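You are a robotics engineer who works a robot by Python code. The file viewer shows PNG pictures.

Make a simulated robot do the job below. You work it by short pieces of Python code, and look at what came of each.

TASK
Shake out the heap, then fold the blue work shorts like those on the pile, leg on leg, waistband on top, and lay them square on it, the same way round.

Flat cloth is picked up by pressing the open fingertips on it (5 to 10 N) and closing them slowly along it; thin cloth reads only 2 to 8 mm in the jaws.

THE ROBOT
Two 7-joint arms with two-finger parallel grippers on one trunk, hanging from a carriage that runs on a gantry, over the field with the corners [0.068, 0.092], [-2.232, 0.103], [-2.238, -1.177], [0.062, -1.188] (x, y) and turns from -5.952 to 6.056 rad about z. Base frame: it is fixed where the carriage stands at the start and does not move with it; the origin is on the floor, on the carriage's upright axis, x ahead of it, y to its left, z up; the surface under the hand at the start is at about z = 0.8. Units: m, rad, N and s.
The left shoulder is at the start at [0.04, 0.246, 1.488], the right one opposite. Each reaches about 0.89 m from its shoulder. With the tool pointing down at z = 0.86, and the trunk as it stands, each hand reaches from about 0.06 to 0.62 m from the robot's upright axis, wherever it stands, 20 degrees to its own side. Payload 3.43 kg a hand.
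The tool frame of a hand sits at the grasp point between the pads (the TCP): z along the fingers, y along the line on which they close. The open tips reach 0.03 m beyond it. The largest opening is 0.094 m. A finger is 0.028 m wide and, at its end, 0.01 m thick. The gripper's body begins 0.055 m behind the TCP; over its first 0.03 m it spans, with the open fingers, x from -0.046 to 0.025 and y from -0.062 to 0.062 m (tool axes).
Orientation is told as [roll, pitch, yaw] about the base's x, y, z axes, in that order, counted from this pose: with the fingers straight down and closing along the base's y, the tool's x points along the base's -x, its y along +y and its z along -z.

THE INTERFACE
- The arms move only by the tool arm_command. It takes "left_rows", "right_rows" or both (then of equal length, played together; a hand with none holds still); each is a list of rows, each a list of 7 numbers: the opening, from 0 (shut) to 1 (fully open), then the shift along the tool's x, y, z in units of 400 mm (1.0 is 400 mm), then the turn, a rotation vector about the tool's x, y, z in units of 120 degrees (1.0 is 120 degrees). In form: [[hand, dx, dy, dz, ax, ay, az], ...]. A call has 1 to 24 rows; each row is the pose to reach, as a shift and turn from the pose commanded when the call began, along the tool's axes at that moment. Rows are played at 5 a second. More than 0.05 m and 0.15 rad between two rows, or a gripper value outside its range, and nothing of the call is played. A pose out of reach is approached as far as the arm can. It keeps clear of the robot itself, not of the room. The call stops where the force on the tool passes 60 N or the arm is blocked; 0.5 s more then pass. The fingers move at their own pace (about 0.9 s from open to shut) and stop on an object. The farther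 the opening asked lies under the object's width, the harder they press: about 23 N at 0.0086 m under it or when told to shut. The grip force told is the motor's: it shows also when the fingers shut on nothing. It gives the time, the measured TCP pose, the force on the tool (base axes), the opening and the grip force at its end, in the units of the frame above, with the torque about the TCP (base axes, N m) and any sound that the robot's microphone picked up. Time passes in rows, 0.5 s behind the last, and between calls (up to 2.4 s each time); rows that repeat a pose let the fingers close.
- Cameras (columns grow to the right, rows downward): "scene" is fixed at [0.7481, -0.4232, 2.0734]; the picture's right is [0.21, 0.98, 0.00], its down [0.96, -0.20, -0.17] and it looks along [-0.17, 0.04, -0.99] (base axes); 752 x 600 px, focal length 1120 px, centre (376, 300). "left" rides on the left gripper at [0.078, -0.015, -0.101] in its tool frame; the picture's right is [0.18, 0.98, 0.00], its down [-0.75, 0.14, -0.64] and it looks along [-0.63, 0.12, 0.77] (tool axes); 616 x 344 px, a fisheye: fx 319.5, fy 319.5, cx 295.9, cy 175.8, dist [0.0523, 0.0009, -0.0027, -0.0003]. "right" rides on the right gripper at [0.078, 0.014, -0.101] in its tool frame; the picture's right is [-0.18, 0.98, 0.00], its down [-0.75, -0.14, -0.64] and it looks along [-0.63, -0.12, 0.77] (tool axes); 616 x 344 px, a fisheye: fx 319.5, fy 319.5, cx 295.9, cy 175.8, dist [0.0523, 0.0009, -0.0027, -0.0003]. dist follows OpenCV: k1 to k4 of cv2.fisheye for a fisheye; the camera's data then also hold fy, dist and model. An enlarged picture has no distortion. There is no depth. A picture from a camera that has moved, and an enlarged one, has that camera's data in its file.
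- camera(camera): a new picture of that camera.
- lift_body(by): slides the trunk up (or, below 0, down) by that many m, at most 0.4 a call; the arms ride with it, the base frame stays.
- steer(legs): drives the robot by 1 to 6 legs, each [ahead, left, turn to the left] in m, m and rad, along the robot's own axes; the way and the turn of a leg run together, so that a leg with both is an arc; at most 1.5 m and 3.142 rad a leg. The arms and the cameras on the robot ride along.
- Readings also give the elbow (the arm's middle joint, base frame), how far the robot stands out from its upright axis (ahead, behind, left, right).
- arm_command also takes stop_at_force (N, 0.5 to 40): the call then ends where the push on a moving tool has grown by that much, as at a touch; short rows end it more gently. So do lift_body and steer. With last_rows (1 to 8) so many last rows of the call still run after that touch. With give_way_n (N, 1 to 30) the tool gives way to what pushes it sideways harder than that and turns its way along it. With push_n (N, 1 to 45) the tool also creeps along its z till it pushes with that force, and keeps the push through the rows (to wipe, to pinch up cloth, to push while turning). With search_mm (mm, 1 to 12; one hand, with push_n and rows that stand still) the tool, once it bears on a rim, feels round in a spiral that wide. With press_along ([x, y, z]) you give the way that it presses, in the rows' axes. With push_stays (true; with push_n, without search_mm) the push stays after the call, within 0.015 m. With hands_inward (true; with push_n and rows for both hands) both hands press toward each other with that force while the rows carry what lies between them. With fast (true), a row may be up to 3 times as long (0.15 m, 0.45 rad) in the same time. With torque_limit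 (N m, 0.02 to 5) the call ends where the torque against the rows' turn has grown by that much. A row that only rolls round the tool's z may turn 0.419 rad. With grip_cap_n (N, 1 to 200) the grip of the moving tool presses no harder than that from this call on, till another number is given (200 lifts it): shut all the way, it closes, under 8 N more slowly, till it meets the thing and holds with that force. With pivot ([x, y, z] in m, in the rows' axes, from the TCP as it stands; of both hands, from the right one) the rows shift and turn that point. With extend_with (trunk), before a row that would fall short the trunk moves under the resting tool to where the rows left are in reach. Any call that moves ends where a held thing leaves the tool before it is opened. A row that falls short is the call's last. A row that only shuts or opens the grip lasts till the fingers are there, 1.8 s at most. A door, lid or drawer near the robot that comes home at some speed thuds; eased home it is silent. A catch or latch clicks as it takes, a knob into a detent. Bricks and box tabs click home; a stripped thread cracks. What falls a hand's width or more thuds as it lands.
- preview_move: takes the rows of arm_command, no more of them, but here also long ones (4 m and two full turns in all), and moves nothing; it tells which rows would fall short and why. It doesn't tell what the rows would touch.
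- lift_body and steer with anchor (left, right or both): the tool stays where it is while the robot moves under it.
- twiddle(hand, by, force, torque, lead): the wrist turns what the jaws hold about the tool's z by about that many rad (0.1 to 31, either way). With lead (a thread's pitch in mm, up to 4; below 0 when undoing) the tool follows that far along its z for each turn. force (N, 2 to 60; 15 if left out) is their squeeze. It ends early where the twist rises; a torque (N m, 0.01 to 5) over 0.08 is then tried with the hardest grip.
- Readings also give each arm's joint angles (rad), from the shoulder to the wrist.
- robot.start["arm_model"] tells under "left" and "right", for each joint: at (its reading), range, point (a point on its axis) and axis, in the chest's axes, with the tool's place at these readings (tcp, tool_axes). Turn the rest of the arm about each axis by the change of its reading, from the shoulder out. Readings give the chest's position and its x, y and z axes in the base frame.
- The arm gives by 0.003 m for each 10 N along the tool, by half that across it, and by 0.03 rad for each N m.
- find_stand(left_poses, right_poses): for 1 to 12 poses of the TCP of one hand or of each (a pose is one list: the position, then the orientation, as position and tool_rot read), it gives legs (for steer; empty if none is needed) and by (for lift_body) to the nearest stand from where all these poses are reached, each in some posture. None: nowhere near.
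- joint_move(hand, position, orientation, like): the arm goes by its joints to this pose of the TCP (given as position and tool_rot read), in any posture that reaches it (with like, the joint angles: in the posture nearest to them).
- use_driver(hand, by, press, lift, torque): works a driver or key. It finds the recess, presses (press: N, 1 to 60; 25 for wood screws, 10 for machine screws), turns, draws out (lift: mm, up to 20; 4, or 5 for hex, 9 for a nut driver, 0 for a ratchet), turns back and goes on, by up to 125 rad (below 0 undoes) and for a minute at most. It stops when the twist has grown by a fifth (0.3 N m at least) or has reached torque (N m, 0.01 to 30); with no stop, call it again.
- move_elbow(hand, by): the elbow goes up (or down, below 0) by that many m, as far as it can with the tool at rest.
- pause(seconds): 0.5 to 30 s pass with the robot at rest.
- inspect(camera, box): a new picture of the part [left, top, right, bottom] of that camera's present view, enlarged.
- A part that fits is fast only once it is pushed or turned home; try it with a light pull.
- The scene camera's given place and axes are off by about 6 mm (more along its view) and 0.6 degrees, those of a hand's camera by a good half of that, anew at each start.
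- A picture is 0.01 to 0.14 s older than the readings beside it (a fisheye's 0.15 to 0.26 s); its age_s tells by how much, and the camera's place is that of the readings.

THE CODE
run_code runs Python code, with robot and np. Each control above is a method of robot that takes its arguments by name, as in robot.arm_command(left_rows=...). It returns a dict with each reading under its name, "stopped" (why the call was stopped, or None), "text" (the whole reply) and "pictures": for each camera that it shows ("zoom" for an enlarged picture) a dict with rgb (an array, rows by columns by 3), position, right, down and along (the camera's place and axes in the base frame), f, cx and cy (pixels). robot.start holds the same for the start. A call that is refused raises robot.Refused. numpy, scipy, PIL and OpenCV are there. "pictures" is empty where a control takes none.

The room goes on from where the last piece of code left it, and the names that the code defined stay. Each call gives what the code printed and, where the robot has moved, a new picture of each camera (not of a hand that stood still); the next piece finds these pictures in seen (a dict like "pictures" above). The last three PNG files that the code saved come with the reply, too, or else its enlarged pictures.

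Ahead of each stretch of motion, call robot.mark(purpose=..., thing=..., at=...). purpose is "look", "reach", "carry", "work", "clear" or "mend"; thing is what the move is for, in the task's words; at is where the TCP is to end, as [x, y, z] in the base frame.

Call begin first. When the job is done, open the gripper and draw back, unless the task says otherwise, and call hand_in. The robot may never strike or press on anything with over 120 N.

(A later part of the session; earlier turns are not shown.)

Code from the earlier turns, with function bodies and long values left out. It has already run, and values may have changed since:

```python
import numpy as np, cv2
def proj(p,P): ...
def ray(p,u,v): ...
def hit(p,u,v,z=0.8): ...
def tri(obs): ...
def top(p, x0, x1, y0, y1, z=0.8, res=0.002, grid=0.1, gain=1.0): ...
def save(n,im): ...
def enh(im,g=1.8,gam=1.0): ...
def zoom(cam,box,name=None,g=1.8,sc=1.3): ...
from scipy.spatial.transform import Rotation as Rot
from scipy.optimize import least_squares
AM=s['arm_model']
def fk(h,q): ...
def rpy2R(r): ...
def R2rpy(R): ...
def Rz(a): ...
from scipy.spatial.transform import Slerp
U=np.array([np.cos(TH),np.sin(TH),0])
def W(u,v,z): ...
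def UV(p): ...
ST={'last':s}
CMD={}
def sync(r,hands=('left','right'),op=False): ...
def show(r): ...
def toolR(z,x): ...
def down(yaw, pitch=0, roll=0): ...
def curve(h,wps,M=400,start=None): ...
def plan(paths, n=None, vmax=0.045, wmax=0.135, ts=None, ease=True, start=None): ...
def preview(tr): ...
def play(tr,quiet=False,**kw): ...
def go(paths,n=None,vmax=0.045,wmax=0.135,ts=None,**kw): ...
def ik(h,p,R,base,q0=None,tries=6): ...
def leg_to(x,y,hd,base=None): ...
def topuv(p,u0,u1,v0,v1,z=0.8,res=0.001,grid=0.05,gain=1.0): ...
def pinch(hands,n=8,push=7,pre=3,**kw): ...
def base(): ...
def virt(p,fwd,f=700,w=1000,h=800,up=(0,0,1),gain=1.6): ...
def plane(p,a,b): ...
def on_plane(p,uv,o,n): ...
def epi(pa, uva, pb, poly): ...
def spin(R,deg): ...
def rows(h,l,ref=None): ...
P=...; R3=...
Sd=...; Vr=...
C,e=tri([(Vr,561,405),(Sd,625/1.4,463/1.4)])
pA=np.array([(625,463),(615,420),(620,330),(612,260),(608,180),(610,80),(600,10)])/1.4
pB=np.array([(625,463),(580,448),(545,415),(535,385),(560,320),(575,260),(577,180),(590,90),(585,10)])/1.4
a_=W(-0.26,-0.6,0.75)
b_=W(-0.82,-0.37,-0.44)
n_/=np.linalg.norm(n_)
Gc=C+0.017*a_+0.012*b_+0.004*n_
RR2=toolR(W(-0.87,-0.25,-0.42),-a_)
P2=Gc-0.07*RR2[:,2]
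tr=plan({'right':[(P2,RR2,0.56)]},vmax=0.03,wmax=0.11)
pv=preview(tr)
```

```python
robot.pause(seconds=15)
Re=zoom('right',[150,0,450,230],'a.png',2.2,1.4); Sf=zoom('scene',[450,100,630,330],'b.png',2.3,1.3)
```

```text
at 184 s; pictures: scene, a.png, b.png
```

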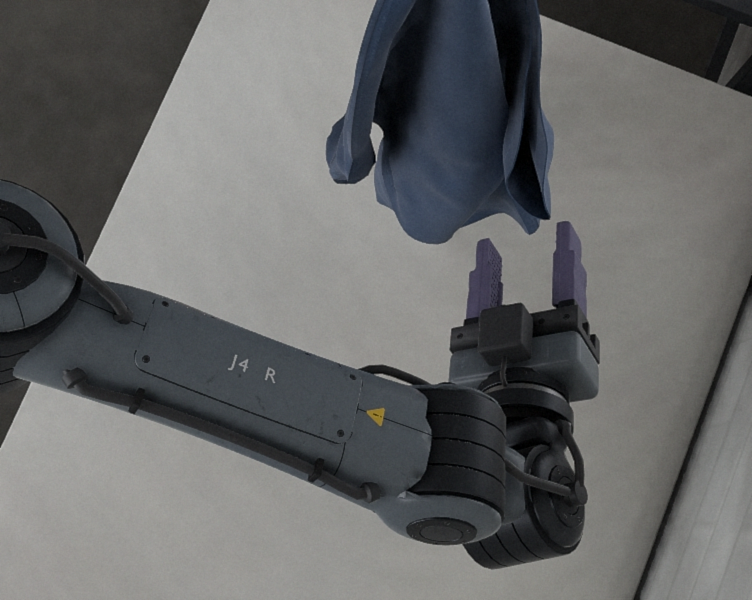

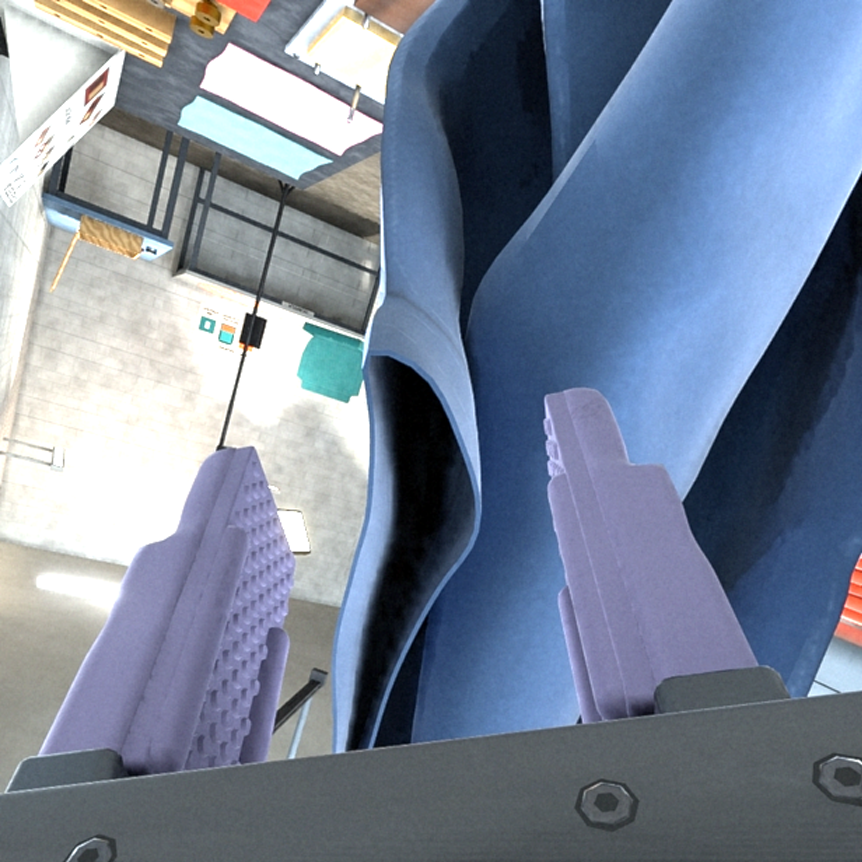

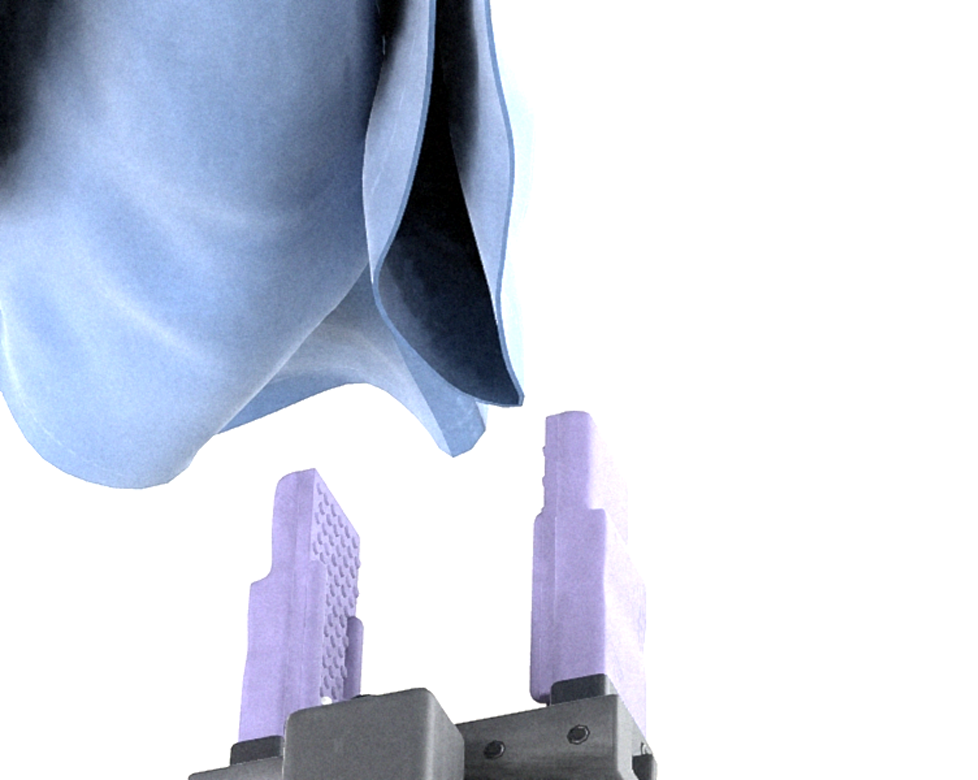

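```python
Pg=Gc+0.004*n_+0.002*RR2[:,2]
robot.mark(purpose='reach',thing='second waistband corner of the shorts',at=list(map(float,Pg)))
tr=plan({'right':[(Pg,RR2,0.62)]},n=5); tr['right']+=[(Pg,RR2,o) for o in (0.4,0.2,0,0,0,0)]
play(tr)
Rf=zoom('right',[160,0,440,230],'a.png',2.2,1.4)
```

```text
t 188.8 stopped: None | base [0.0625, -0.5549, 0.823] chest z 1.4439
  left [0.4418, -0.3271, 1.5197] uv [ 0.5494 -0.0198] rpy [-0.239, -0.035, 0.721] F [2.9, 4.4, -3.4] w 0.007 gf 20.8 q [2.698, -0.063, -2.135, 1.431, -0.52, 1.152, -2.815] el [0.056, -0.274, 1.741]
  right [0.5486, -0.2602, 1.2295] uv [0.5996 0.0958] rpy [-0.833, -0.894, -2.51] F [1.4, -1.4, 1.4] w 0.0075 gf 13.5 q [1.714, 0.667, -2.117, 1.271, -0.44, 1.302, 0.251] el [0.603, -0.615, 1.468]
at 189 s; pictures: scene, right, a.png
```

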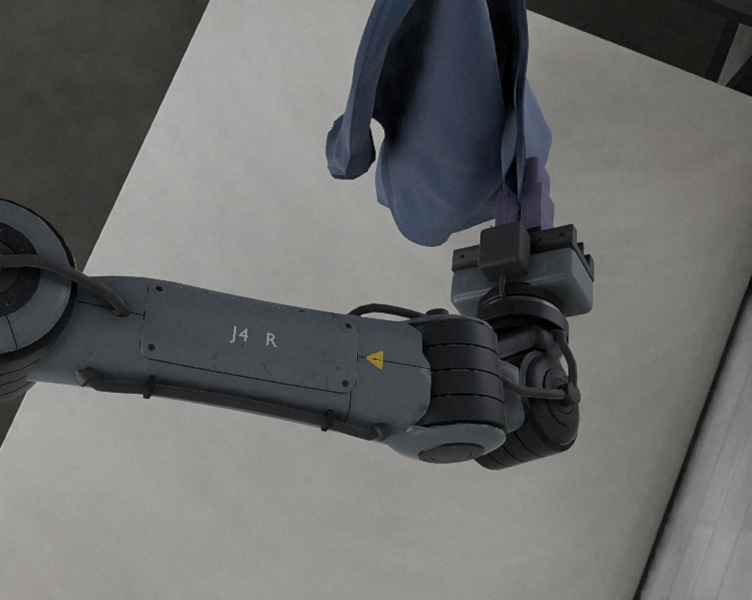

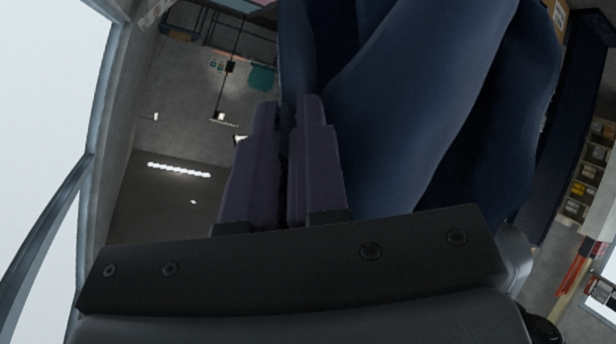

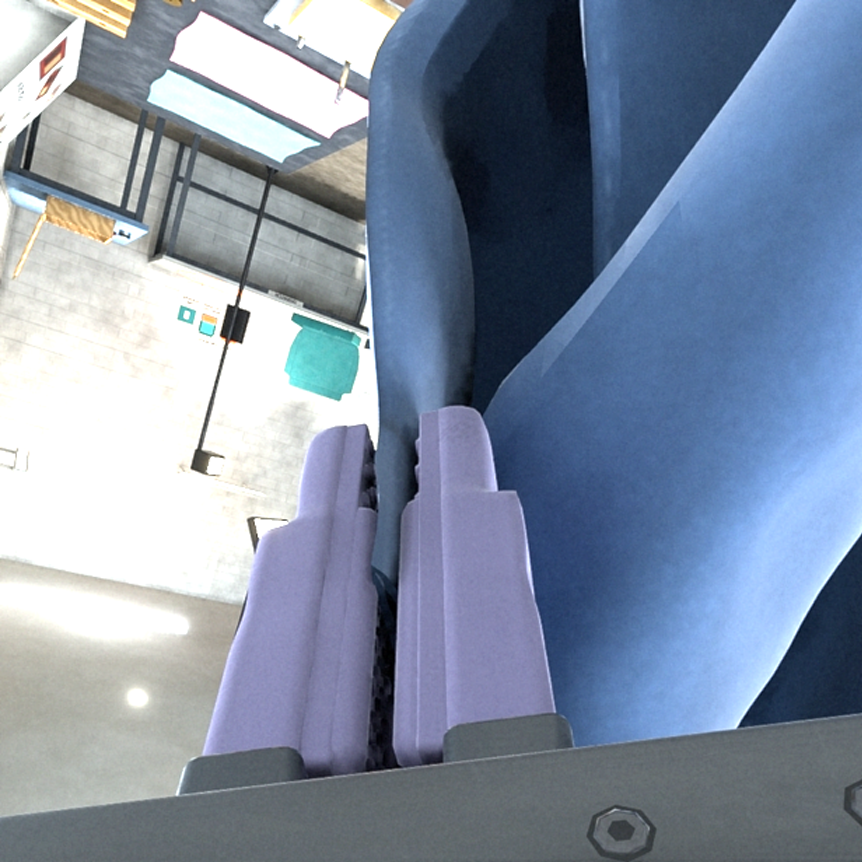

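```python
RRh=toolR(W(-0.3,0.35,-0.89),W(1,0,-0.3))
pL,Rn,_=CMD['left']; pR,RRn,_=CMD['right']
robot.mark(purpose='work',thing='spread the shorts by the waistband',at=list(map(float,W(0.745,0.04,1.42))))
for az in [-118,-112,-105,-98]:
    RLs=toolR(W(0.25,0.2,-0.95),W(np.cos(np.radians(az)),np.sin(np.radians(az)),0))
    mL=Slerp([0,1],Rot.from_matrix([Rn,RLs]))(0.5).as_matrix(); mR=Slerp([0,1],Rot.from_matrix([RRn,RRh]))(0.5).as_matrix()
    tr=plan({'left':[(W(0.47,0.0,1.48),mL,0),(W(0.42,0.04,1.42),RLs,0)],'right':[(W(0.70,0.10,1.31),mR,0),(W(0.745,0.04,1.42),RRh,0)]},vmax=0.025,wmax=0.09)
    print(az,max(np.linalg.norm(a[0]-b[0]) for a,b in zip(tr['left'],tr['right']))); pv=preview(tr)
    if 'every row' in pv['text']: play(tr); break
Sg=zoom('scene',[280,0,700,400],'b.png',2.0,1.3)
```

```text
-118 0.3250000000000001
14 rows; left hand would fall short: row 13, 14 (row 13: joint 3, 7 at its end (1 is at the shoulder); short by 0.005 m and 0.017 rad; another posture of the arm reaches the last pose; with extend_with the robot looks for a place from which the rows are in reach)
-112 0.3250000000000001
14 rows; every row is in reach
t 192.4 stopped: None | base [0.0625, -0.5549, 0.823] chest z 1.4448
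  left [0.3686, -0.2039, 1.4206] uv [0.4193 0.0404] rpy [-0.164, -0.279, 0.633] F [1.9, 1.1, -0.2] w 0.007 gf 20.7 q [2.813, 0.117, -2.459, 1.92, -0.319, 0.675, -3.009] el [-0.012, -0.248, 1.758]
  right [0.637, -0.3881, 1.4205] uv [0.7448 0.0403] rpy [-0.365, -0.319, 2.56] F [-0.2, 1.1, -2.3] w 0.0075 gf 13.4 q [2.51, 1.031, -2.154, 1.817, -1.185, 0.538, 0.771] el [0.564, -0.787, 1.593]
at 192 s; pictures: scene, right, left, b.png
```

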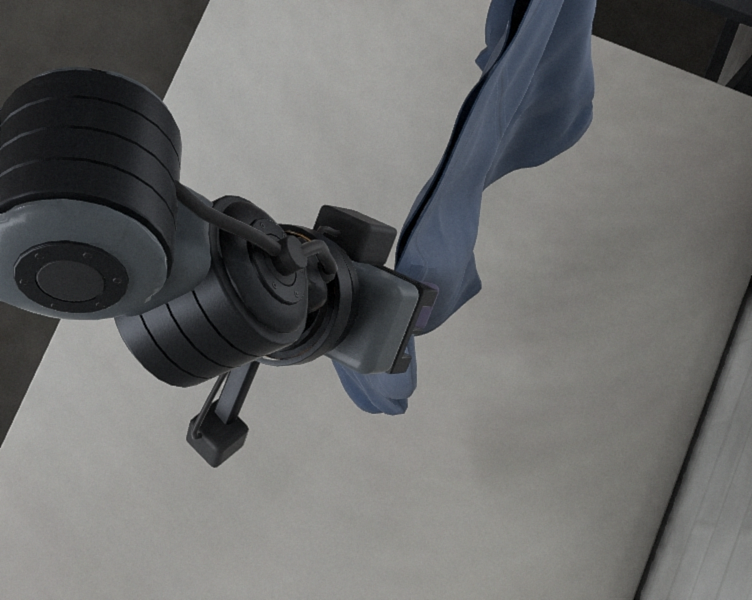

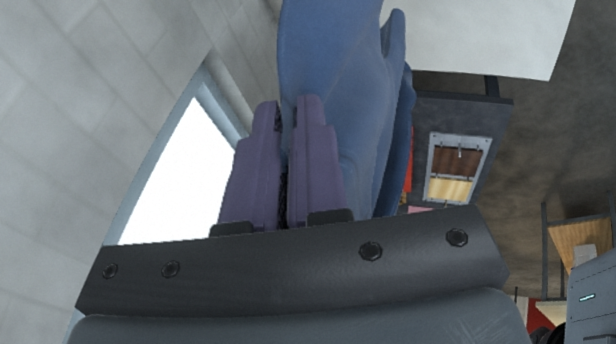

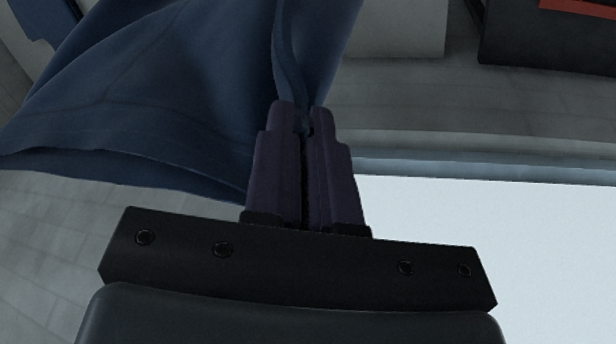

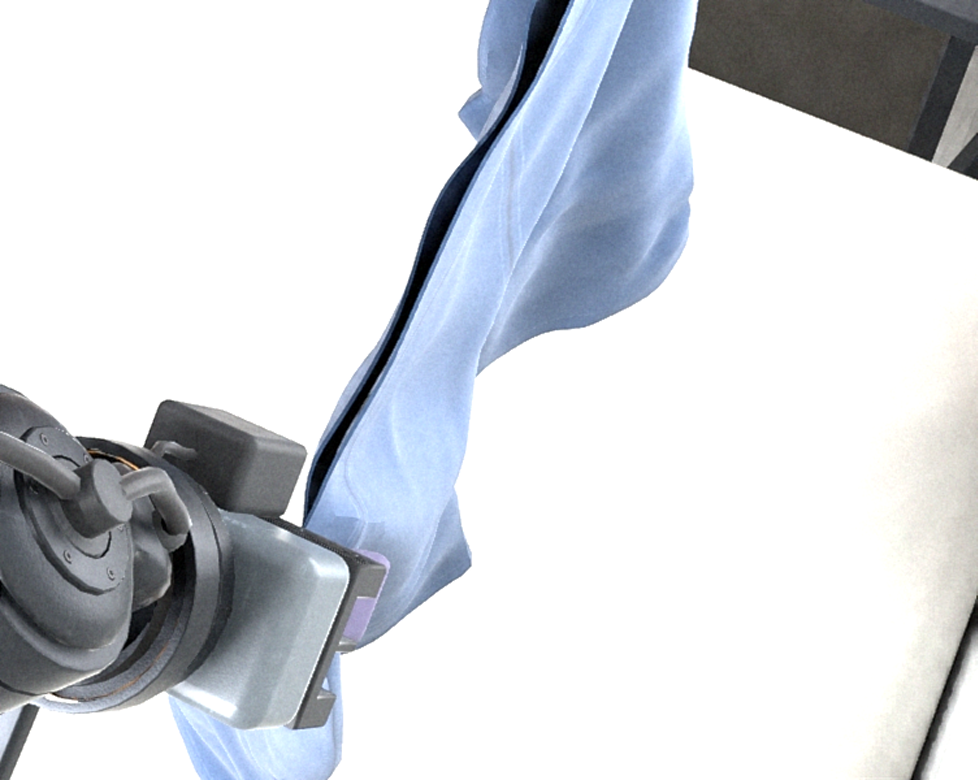

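```python
La=zoom('left',[0,0,400,240],'a.png',2.3,1.6)
Ra=zoom('right',[230,0,480,240],'b.png',1.8,1.3)
Sg=zoom('scene',[280,0,700,450],'c.png',2.0,1.3)
```

```text
at 196 s; pictures: a.png, b.png, c.png
```

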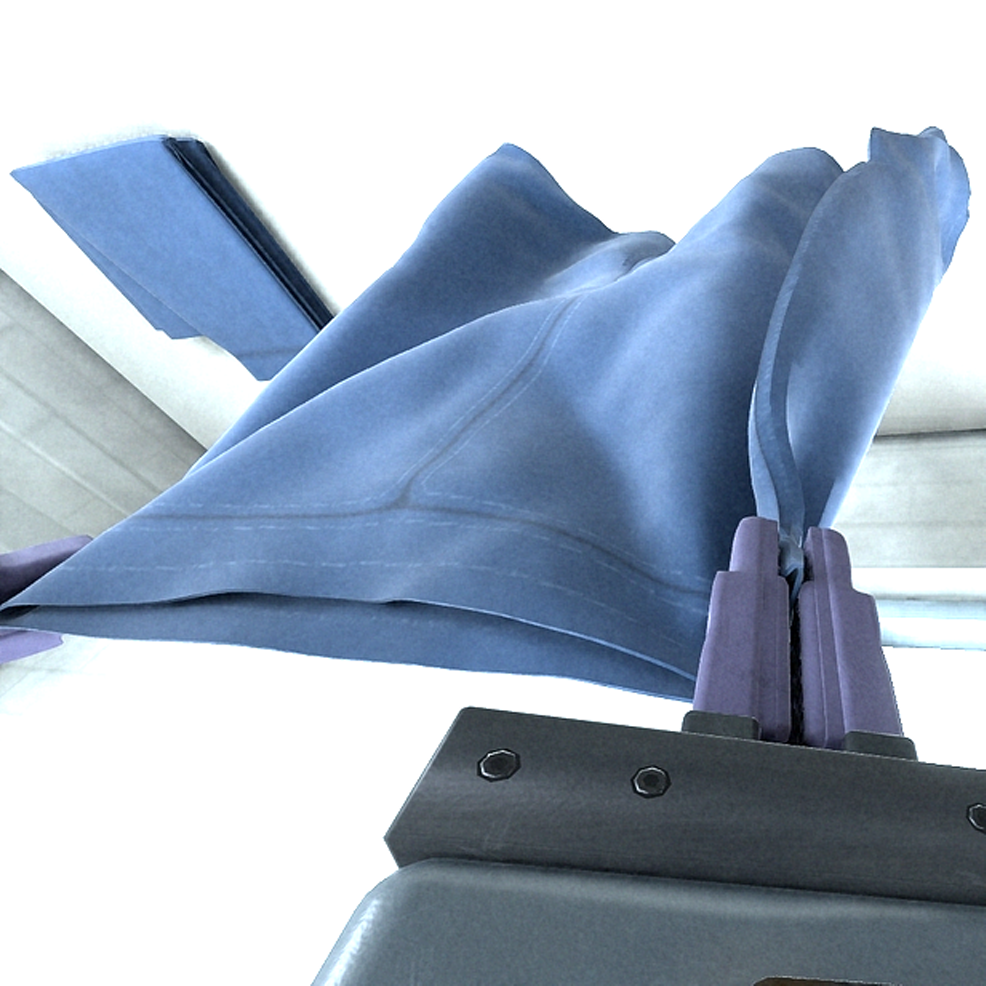

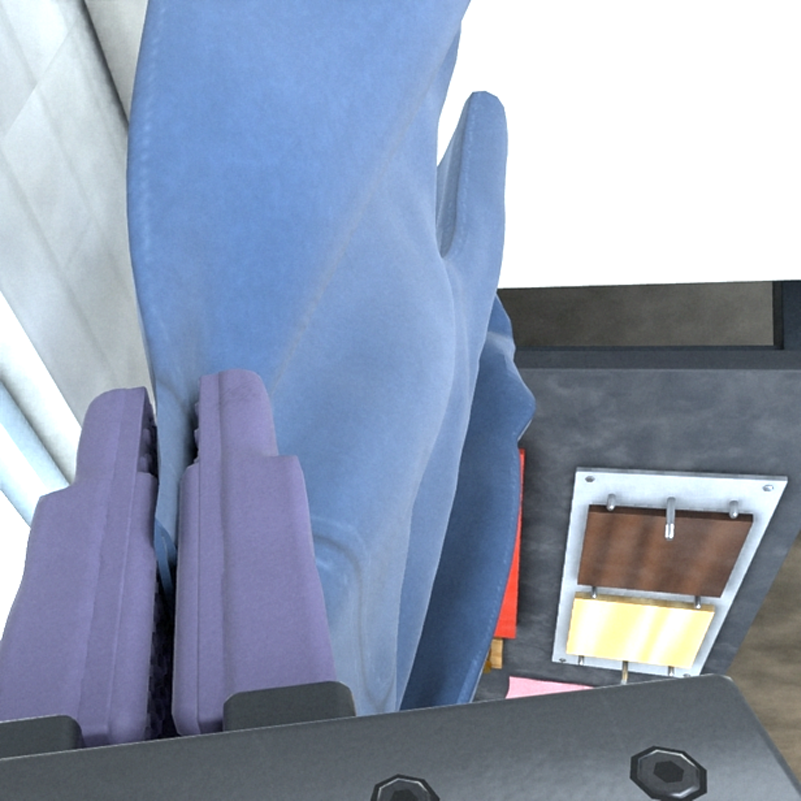

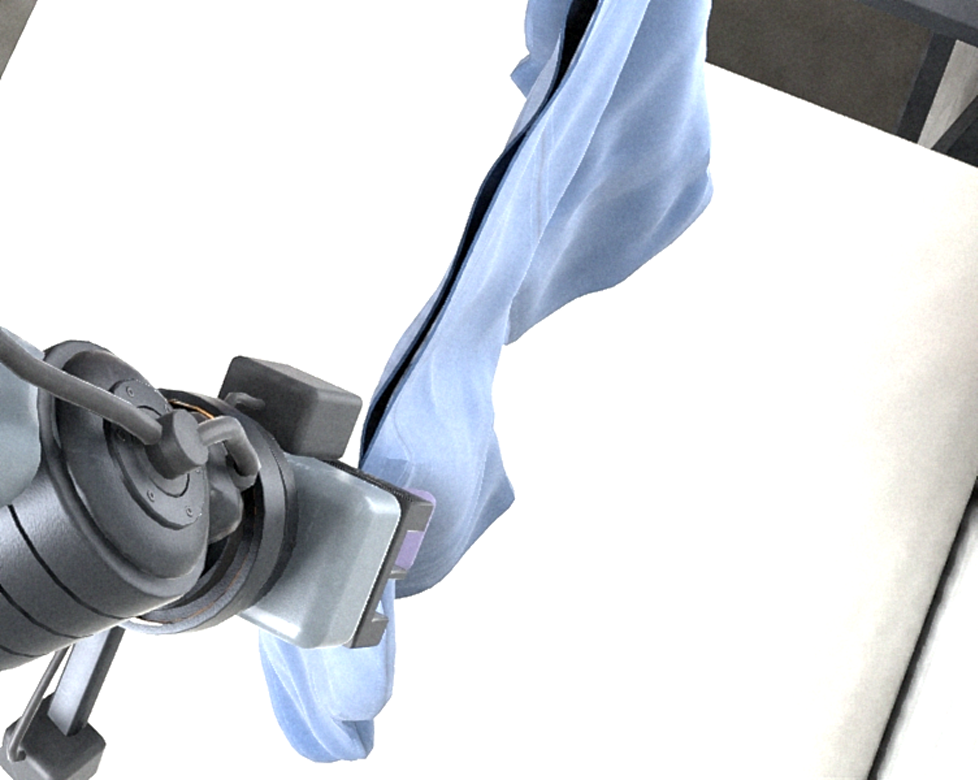

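```python
def best_ori(h,p,Rstar,base,q0,marg=0.06,wz=1.0):
    x,y,hd,cz=base; Rb=Rz(hd); pc=Rb.T@(np.array(p)-[x,y,cz]); Rc=Rb.T@Rstar
    lo,hi=np.array(AM[h]['range']).T; lo=lo+marg; hi=hi-marg; q0=np.clip(q0,lo+1e-3,hi-1e-3)
    def f(q):
        a,b,_=fk(h,q); return np.r_[(a-pc)*50,(b[:,0]-Rc[:,0]),wz*(b[:,2]-Rc[:,2]),0.03*(q-q0)]
    o=least_squares(f,q0,bounds=(lo,hi)); a,b,pts=fk(h,o.x); R=Rb@b
    return R,o.x,np.degrees(Rot.from_matrix(R.T@Rstar).magnitude()),UV(Rb@pts[3]+[x,y,cz])
q=np.array(ST['last']['left_joint angles'])
for P,zz in [(W(0.41,0.04,1.42),W(-0.15,0.5,-0.85)),(W(0.41,0.2,1.3),W(-0.15,0.6,-0.8)),(W(0.41,0.0,1.05),W(-0.15,0.6,-0.8)),(W(0.41,-0.25,0.85),W(-0.15,0.6,-0.8))]:
    R,q,e,el=best_ori('left',P,toolR(zz,W(-1,0,0.2)),base(),q); print(UV(P),'z',UV(R[:,2]).round(2),'x',UV(R[:,0]).round(2),round(e),q.round(2),el)
```

```text
[0.41 0.04 1.42] z [-0.04  0.28 -0.96] x [-0.29 -0.92 -0.26] 79 [ 2.91 -0.14 -2.51  1.86 -0.38  0.8  -2.94] [ 0.2082 -0.2538  1.763 ]
[0.41 0.2  1.3 ] z [-0.08  0.99 -0.1 ] x [-0.62 -0.13 -0.77] 78 [ 2.11 -0.34 -2.51  1.68 -1.41 -0.74 -2.94] [ 0.3005 -0.0857  1.5837]
[ 0.41 -0.    1.05] z [ 0.03  0.77 -0.64] x [-0.72 -0.43 -0.54] 54 [ 1.66 -0.34 -2.41  1.87 -1.41 -0.77 -2.94] [ 0.3072 -0.0549  1.4495]
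[ 0.41 -0.25  0.85] z [ 0.08  0.52 -0.85] x [-0.65 -0.62 -0.44] 58 [ 0.86 -0.34 -2.47  1.54 -1.41 -1.12 -2.94] [ 0.2923 -0.1464  1.2216]
at 196 s; pictures: none, as the robot has not moved
```

```python
def oriL(lean,az,out=0):
    z=W(-np.sin(np.radians(out)),np.sin(np.radians(lean)),-np.cos(np.radians(lean))); z/=np.linalg.norm(z)
    R=toolR(z,W(-1,0,0)); return R@Rz(np.radians(az))
def oriR(lean,out=0):
    z=W(np.sin(np.radians(out)),np.sin(np.radians(lean)),-np.cos(np.radians(lean))); return toolR(z,W(1,0,0))
print(UV(oriL(40,-60)[:,0]))
for lean,az in [(40,-75),(40,-68),(40,-60),(55,-75),(55,-68)]:
    tr=plan({'left':[(W(0.41,0.08,1.36),oriL(lean,az),0),(W(0.41,0.2,1.28),oriL(lean,az),0),(W(0.41,-0.05,1.0),oriL(lean,az),0),(W(0.41,-0.26,0.85),oriL(lean,az),0)]}); print(lean,az,end=' '); preview(tr)
for lean,out in [(40,0),(50,5),(55,-10)]:
    tr=plan({'right':[(W(0.755,0.08,1.36),oriR(lean,out),0),(W(0.755,0.2,1.28),oriR(lean,out),0),(W(0.755,-0.05,1.0),oriR(lean,out),0),(W(0.755,-0.26,0.85),oriR(lean,out),0)]}); print(lean,out,end=' '); preview(tr)
```

```text
[-0.5    -0.6634 -0.5567]
40 -75 28 rows; left hand would fall short: row 8, 9, 10, 20, 21, 22, 23, 24 (row 8: joint 3, 7 at its end (1 is at the shoulder); short by 0.019 m and 0.0 rad; another posture of the arm reaches the last pose; with extend_with the robot looks for a place from which the rows are in reach)
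40 -68 28 rows; left hand would fall short: row 7, 8, 9, 10, 11, 20, 21, 22, 23, 24 (row 7: the arm would meet the robot's body; short by 0.028 m and 0.0 rad; another posture of the arm reaches the last pose; with extend_with the robot looks for a place from which the rows are in reach)
40 -60 28 rows; left hand would fall short: row 5, 6, 7, 8, 9, 10, 11, 12, 13, 14, 20, 21, 22, 23, 24 (row 5: the arm would meet the robot's body; short by 0.019 m and 0.105 rad; another posture of the arm reaches the last pose; with extend_with the robot looks for a place from which the rows are in reach)
55 -75 30 rows; left hand would fall short: row 17, 18, 19, 20, 21, 22, 23, 24 (row 17: joint 2, 5 at its end (1 is at the shoulder); short by 0.04 m and 0.0 rad; another posture of the arm reaches the last pose; with extend_with the robot looks for a place from which the rows are in reach)
55 -68 30 rows; left hand would fall short: row 10, 11, 17, 18, 19, 20, 21, 22, 23, 24 (row 10: joint 3, 7 at its end (1 is at the shoulder); short by 0.027 m and 0.0 rad; another posture of the arm reaches the last pose; with extend_with the robot looks for a place from which the rows are in reach)
40 0 27 rows; every row is in reach
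50 5 29 rows; every row is in reach
55 -10 27 rows; every row is in reach
at 199 s; pictures: scene
```

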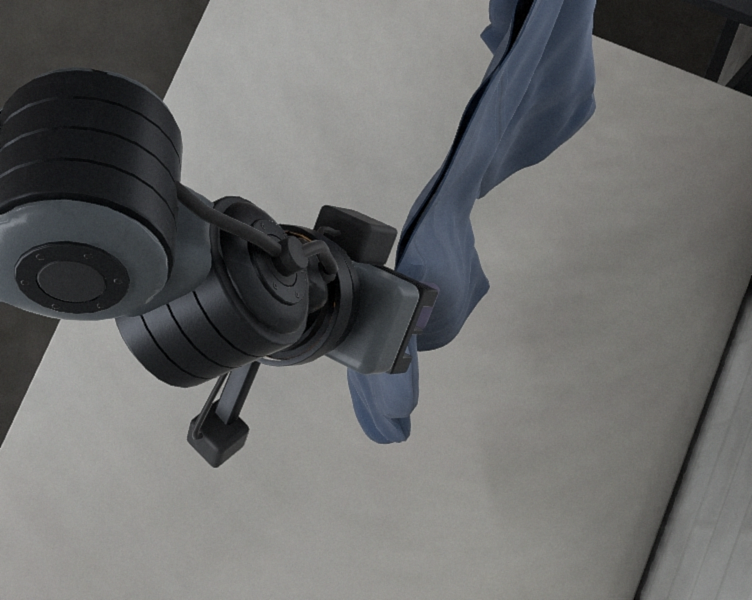

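```python
def pvq(tr):
    n=len(next(iter(tr.values()))); idx=np.unique(np.round(np.linspace(0,n-1,min(n,24))).astype(int))
    return robot.preview_move(**{h+'_rows':rows(h,[l[i] for i in idx]) for h,l in tr.items()})['text']
def oriL(lean,az,out=0):
    z=W(-np.tan(np.radians(out)),np.sin(np.radians(lean)),-np.cos(np.radians(lean))); z/=np.linalg.norm(z)
    return toolR(z,W(-1,0,0))@Rz(np.radians(az))
PA=W(0.41,0.08,1.36); PB=W(0.41,0.2,1.28); PC=W(0.41,-0.05,1.0); PD=W(0.41,-0.26,0.85)
for lean in [25,40,55]:
  for out in [-10,10,25]:
    for az in [-60,-70,-80,-90]:
        t=pvq(plan({'left':[(PA,oriL(lean,az,out),0),(PB,oriL(lean,az,out),0)]}))
        if 'every row' in t: print('top',lean,out,az,UV(oriL(lean,az,out)[:,0]).round(2)); break
```

```text
top 25 -10 -90 [-0.   -0.91 -0.42]
top 25 10 -90 [-0.   -0.91 -0.42]
top 40 -10 -90 [-0.   -0.77 -0.64]
top 40 10 -80 [-0.17 -0.77 -0.61]
top 55 -10 -80 [-0.17 -0.54 -0.82]
top 55 10 -80 [-0.17 -0.59 -0.79]
at 203 s; pictures: scene
```

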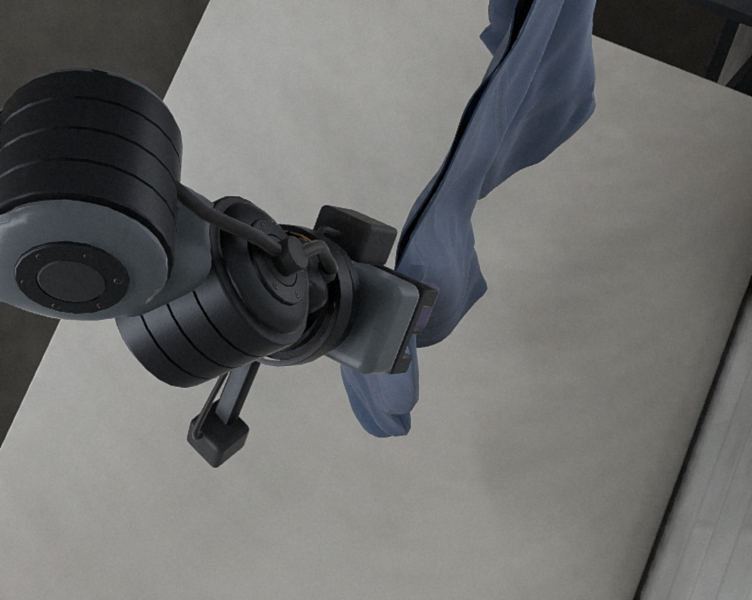

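```python
RLf=oriL(52,-82,10); RRf=oriR(45,5)
PRA=W(0.75,0.08,1.36)
robot.mark(purpose='work',thing='shake out the shorts',at=list(map(float,PRA)))
tr=plan({'left':[(PA,RLf,0)],'right':[(PRA,RRf,0)]},vmax=0.03,wmax=0.11); pv=preview(tr)
if 'every row' in pv['text']:
    r=play(tr)
    sh=[(0,0.09),(0,0.09),(0.02,-0.01),(0.02,-0.01),(-0.03,0.09),(-0.03,0.09),(0.02,-0.01),(0.02,-0.01),(0,0.0),(0,0)]
    trs={'left':[(PA+W(0,a,b),RLf,0) for a,b in sh],'right':[(PRA+W(0,a,b),RRf,0) for a,b in sh]}
    print(pvq(trs))
La=zoom('left',[0,0,400,240],'a.png',2.3,1.3)
```

```text
9 rows; every row is in reach
t 204.9 stopped: None | base [0.0625, -0.5549, 0.823] chest z 1.4436
  left [0.3835, -0.1664, 1.3606] uv [0.4104 0.0797] rpy [0.347, -0.878, 0.749] F [0.9, -4.9, -1.2] w 0.007 gf 21.0 q [2.576, -0.195, -2.197, 1.97, -1.178, 0.012, -2.662] el [0.108, -0.28, 1.71]
  right [0.6626, -0.3572, 1.3601] uv [0.7485 0.0803] rpy [-0.784, 0.058, 2.48] F [-5.3, 3.3, -3.3] w 0.0075 gf 13.6 q [2.377, 1.061, -2.164, 2.115, -1.04, -0.267, 0.871] el [0.577, -0.781, 1.567]
every row is in reach
at 205 s; pictures: scene, right, left, a.png
```

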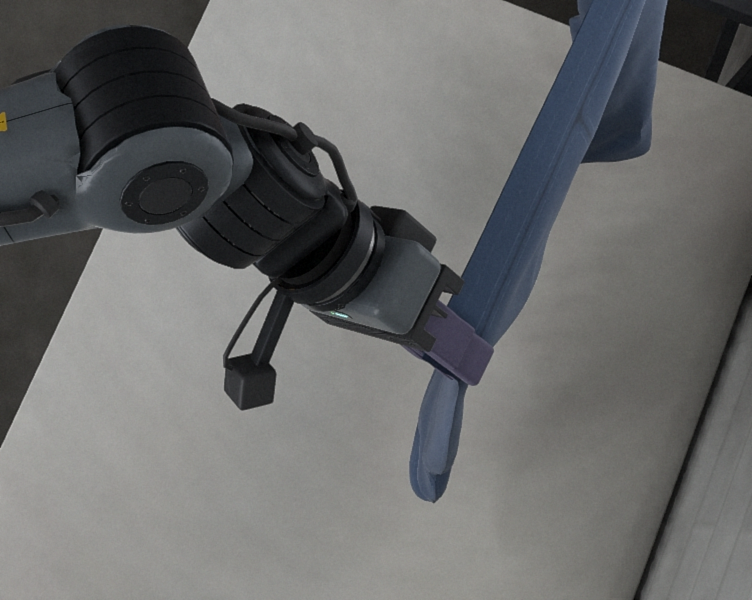

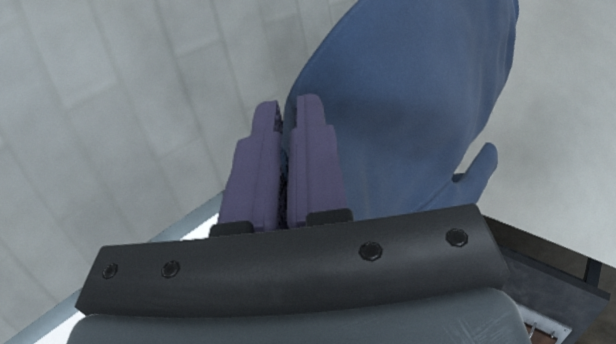

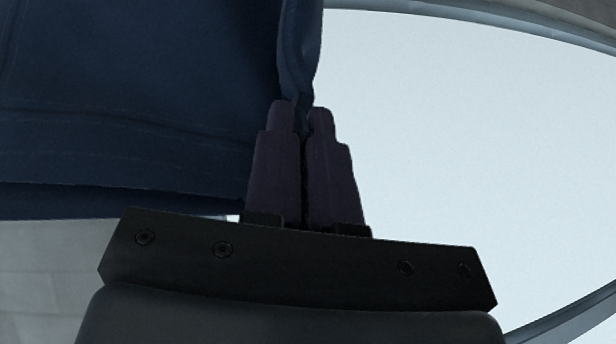

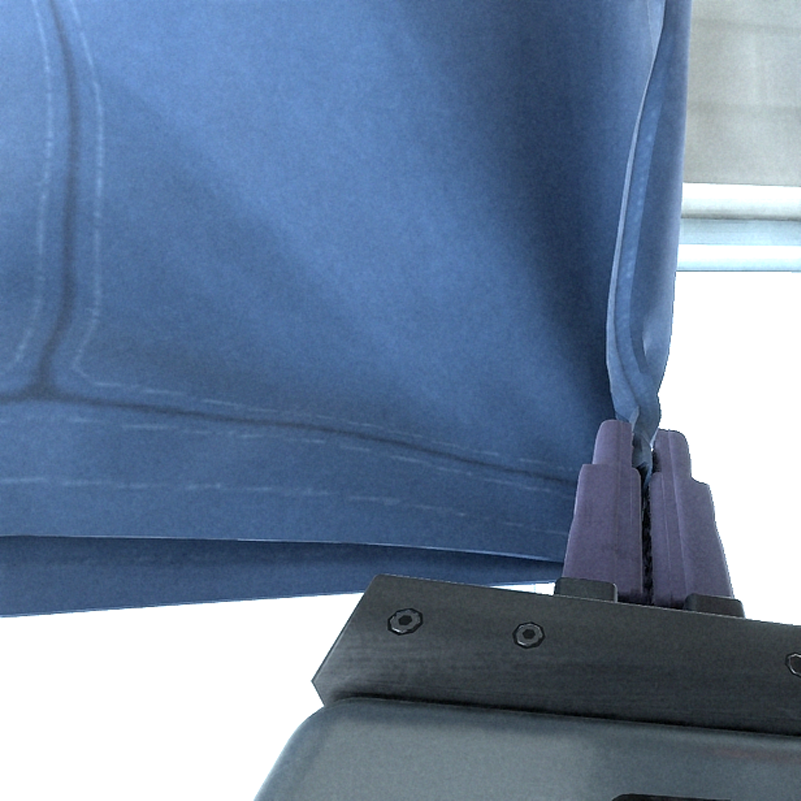

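```python
PRA=W(0.744,0.08,1.36)
trs={'left':[(PA+W(0,a,b),RLf,0) for a,b in sh],'right':[(PRA+W(0,a,b),RRf,0) for a,b in sh]}
CMD['left']=(PA,RLf,0); CMD['right']=(W(0.75,0.08,1.36),RRf,0)
r=play(trs,fast=True)
Sg=zoom('scene',[400,0,752,300],'c.png',2.0,1.3)
```

```text
t 210.1 stopped: None | base [0.0625, -0.5549, 0.823] chest z 1.4452
  left [0.3825, -0.1654, 1.3609] uv [0.409 0.08 ] rpy [0.346, -0.876, 0.75] F [0.7, -2.6, -1.4] w 0.007 gf 21.0 q [2.55, -0.175, -2.18, 1.97, -1.21, -0.003, -2.67] el [0.109, -0.27, 1.709]
  right [0.6582, -0.3543, 1.3602] uv [0.7432 0.0802] rpy [-0.787, 0.065, 2.478] F [-3.7, 1.6, -3.2] w 0.0075 gf 13.6 q [2.37, 1.047, -2.161, 2.124, -1.045, -0.279, 0.888] el [0.578, -0.777, 1.571]
at 210 s; pictures: scene, right, c.png
```

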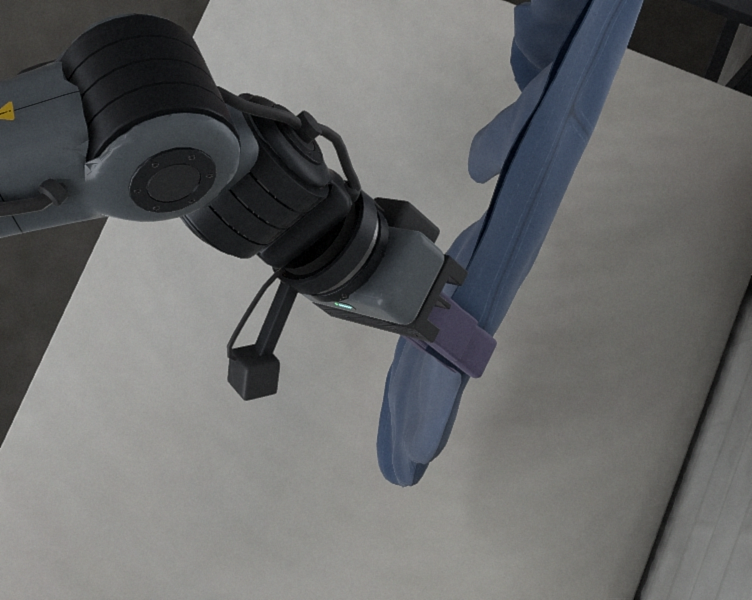

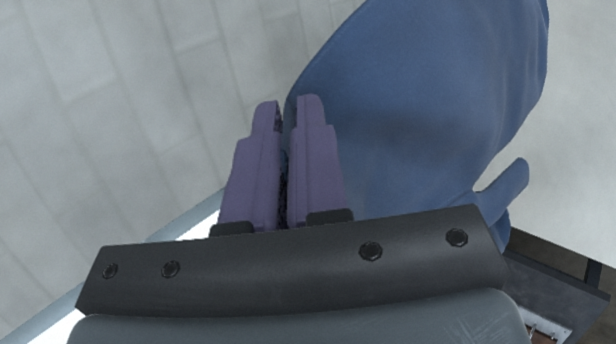

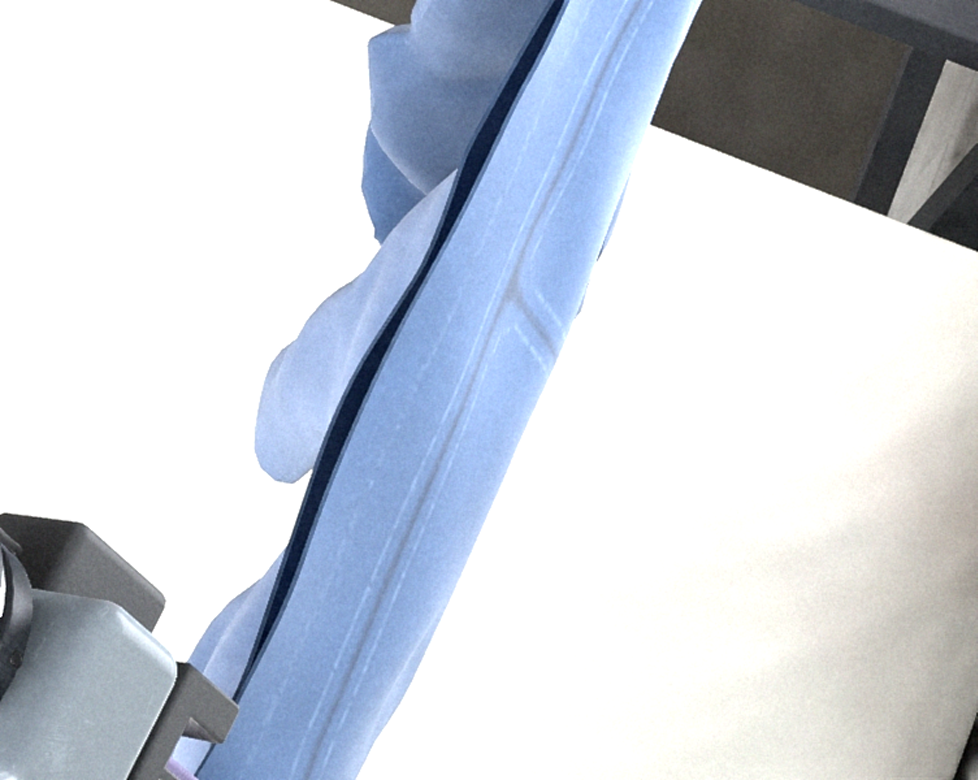

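```python
WP=[(0.37,0.18,1.30),(0.385,0.05,1.16),(0.405,-0.11,1.0),(0.42,-0.255,0.853)]
def greedy(WP,opts):
    ch=[]
    for k,w in enumerate(WP):
        for o in opts[k]:
            t=pvq(plan({'left':ch+[(W(*w),oriL(*o),0)]}))
            if 'every row' in t: ch.append((W(*w),oriL(*o),0)); print(k,o,UV(oriL(*o)[:,0]).round(2)); break
        else: print('fail',k,t); return None
    return ch
opts=[[(l,a,o) for a in [-65,-72,-80,-88,-95] for l in ls for o in os] for ls,os in [([55,45],[10,0]),([50,40],[10,0]),([45,35],[0,-15]),([30,20,10],[0,-15])]]
ch=greedy(WP,opts)
```

```text
0 (55, -65, 10) [-0.42 -0.58 -0.7 ]
1 (50, -65, 10) [-0.42 -0.64 -0.65]
2 (35, -65, 0) [-0.42 -0.74 -0.52]
3 (30, -65, -15) [-0.41 -0.73 -0.55]
at 213 s; pictures: scene
```

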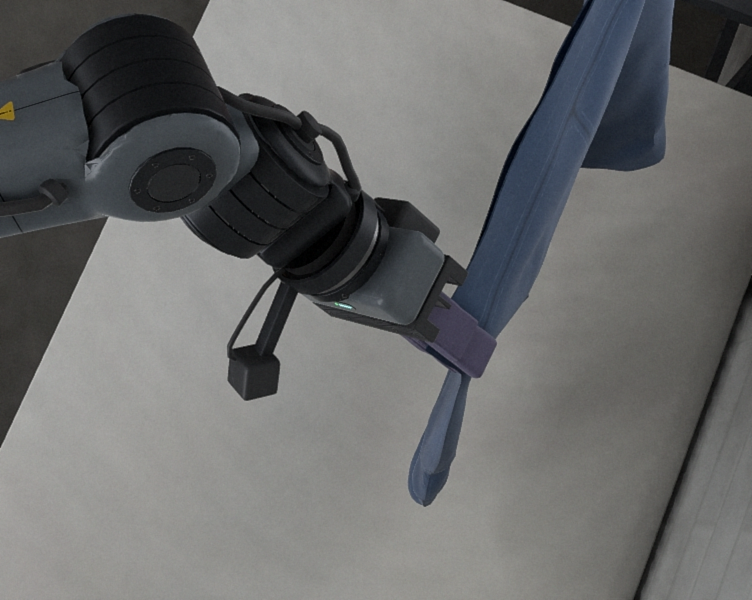

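```python
opts=[[(l,a,o) for a in [-50,-58,-65,-72] for l in ls for o in os] for ls,os in [([55,45],[20,10]),([50,40],[15,5]),([40,30],[0,-15]),([30,20],[0,-15])]]
ch=greedy(WP,opts)
D=0.333
chR=[(W(w[0]+D,w[1],w[2]),oriR(l,5),0) for w,l in zip(WP,[48,48,45,45])]
if ch: print(pvq(plan({'left':ch,'right':chR})))
```

```text
0 (55, -65, 20) [-0.4  -0.64 -0.66]
1 (50, -58, 15) [-0.51 -0.65 -0.56]
2 (40, -50, -15) [-0.62 -0.48 -0.62]
3 (20, -50, 0) [-0.64 -0.72 -0.26]
every row is in reach
at 217 s; pictures: scene
```

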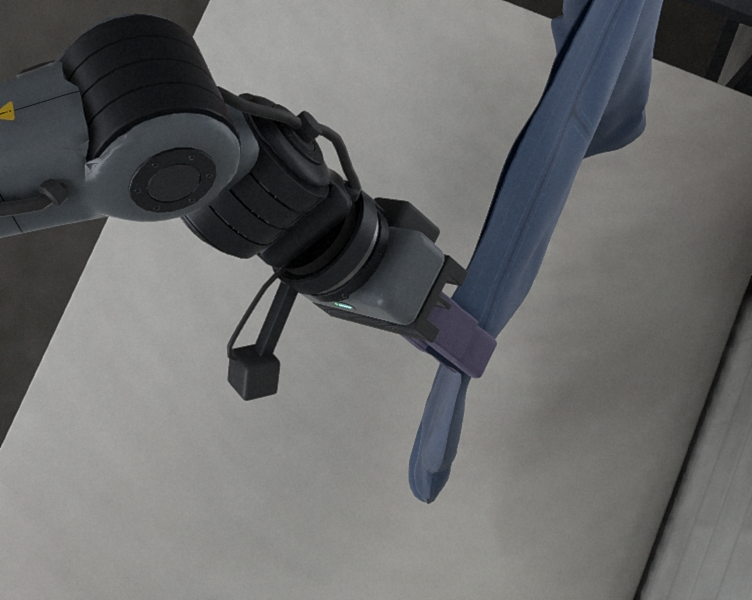

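```python
Ds=[0.327,0.329,0.333,0.334]
chR=[(W(w[0]+d,w[1],w[2]),oriR(l,5),0) for w,l,d in zip(WP,[48,48,45,45],Ds)]
ch2=list(ch); ch2[2]=(ch[2][0],oriL(34,-54,0),0)
t=pvq(plan({'left':ch2,'right':chR})); print(t)
if 'every row' in t: ch=ch2
robot.mark(purpose='work',thing='lay the shorts out flat on the table',at=list(map(float,chR[-1][0])))
go({'left':ch[:1],'right':chR[:1]},n=9)
La=zoom('left',[0,0,400,240],'a.png',2.3,1.3)
```

```text
every row is in reach
t 221.7 stopped: None | base [0.0625, -0.5549, 0.823] chest z 1.4442
  left [0.4059, -0.0603, 1.3013] uv [0.3688 0.1799] rpy [0.773, -0.723, 0.412] F [-1.7, -3.1, 0.0] w 0.007 gf 20.3 q [2.375, -0.347, -2.545, 1.698, -1.075, -0.009, -3.007] el [0.169, -0.275, 1.652]
  right [0.6757, -0.2455, 1.3004] uv [0.6961 0.1798] rpy [-0.836, 0.054, 2.477] F [-3.2, 1.7, -1.3] w 0.0075 gf 14.3 q [2.114, 0.757, -2.171, 1.845, -0.805, -0.391, 0.892] el [0.59, -0.666, 1.565]
at 222 s; pictures: scene, right, left, a.png
```

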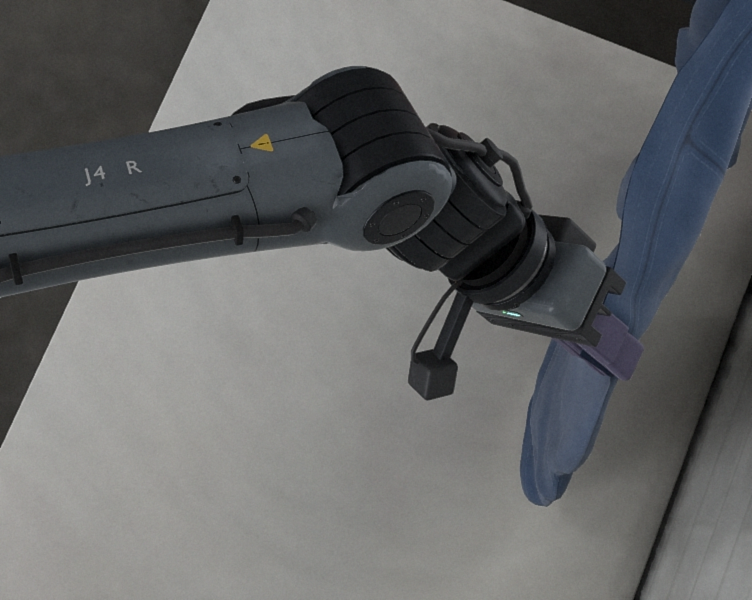

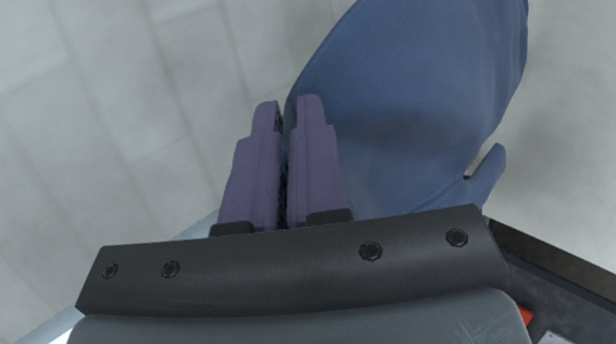

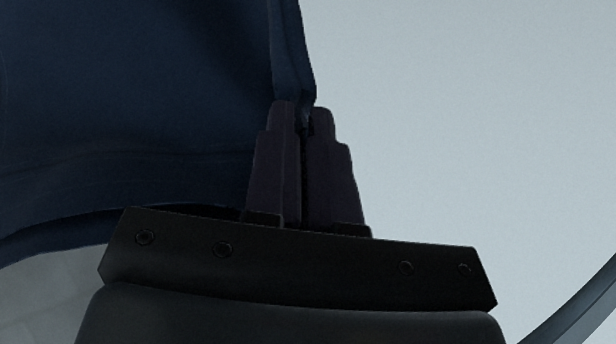

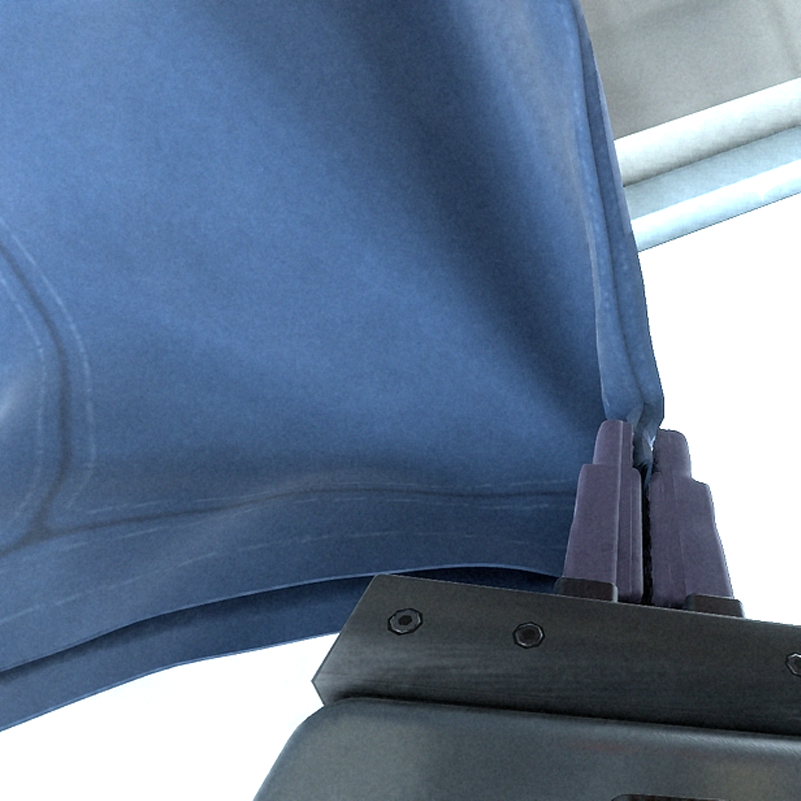

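```python
first={'left':[(W(0.375,0.135,1.235),Slerp([0,1],Rot.from_matrix([ch[0][1],ch[1][1]]))(0.4).as_matrix(),0)],'right':[(W(0.375+0.331,0.135,1.235),chR[0][1],0)]}
tr=plan({'left':first['left']+ch[1:],'right':first['right']+chR[1:]},vmax=0.032); pv=preview(tr)
if 'every row' in pv['text']: play(tr)
```

```text
21 rows; every row is in reach
t 228.9 stopped: None | base [0.0625, -0.5549, 0.823] chest z 1.445
  left [0.2007, -0.4454, 0.8546] uv [ 0.4175 -0.2538] rpy [0.234, -0.27, 0.244] F [0.9, -0.1, 1.0] w 0.007 gf 20.2 q [1.025, -0.41, -2.492, 1.6, -1.201, -0.78, -3.007] el [0.191, -0.281, 1.266]
  right [0.4776, -0.6365, 0.8536] uv [ 0.7539 -0.2547] rpy [-0.791, 0.061, 2.48] F [-3.5, 1.0, -1.2] w 0.0074 gf 13.8 q [0.358, 1.079, -2.101, 1.752, 1.091, -0.515, -0.501] el [0.516, -0.851, 1.267]
at 229 s; pictures: scene, right, left
```

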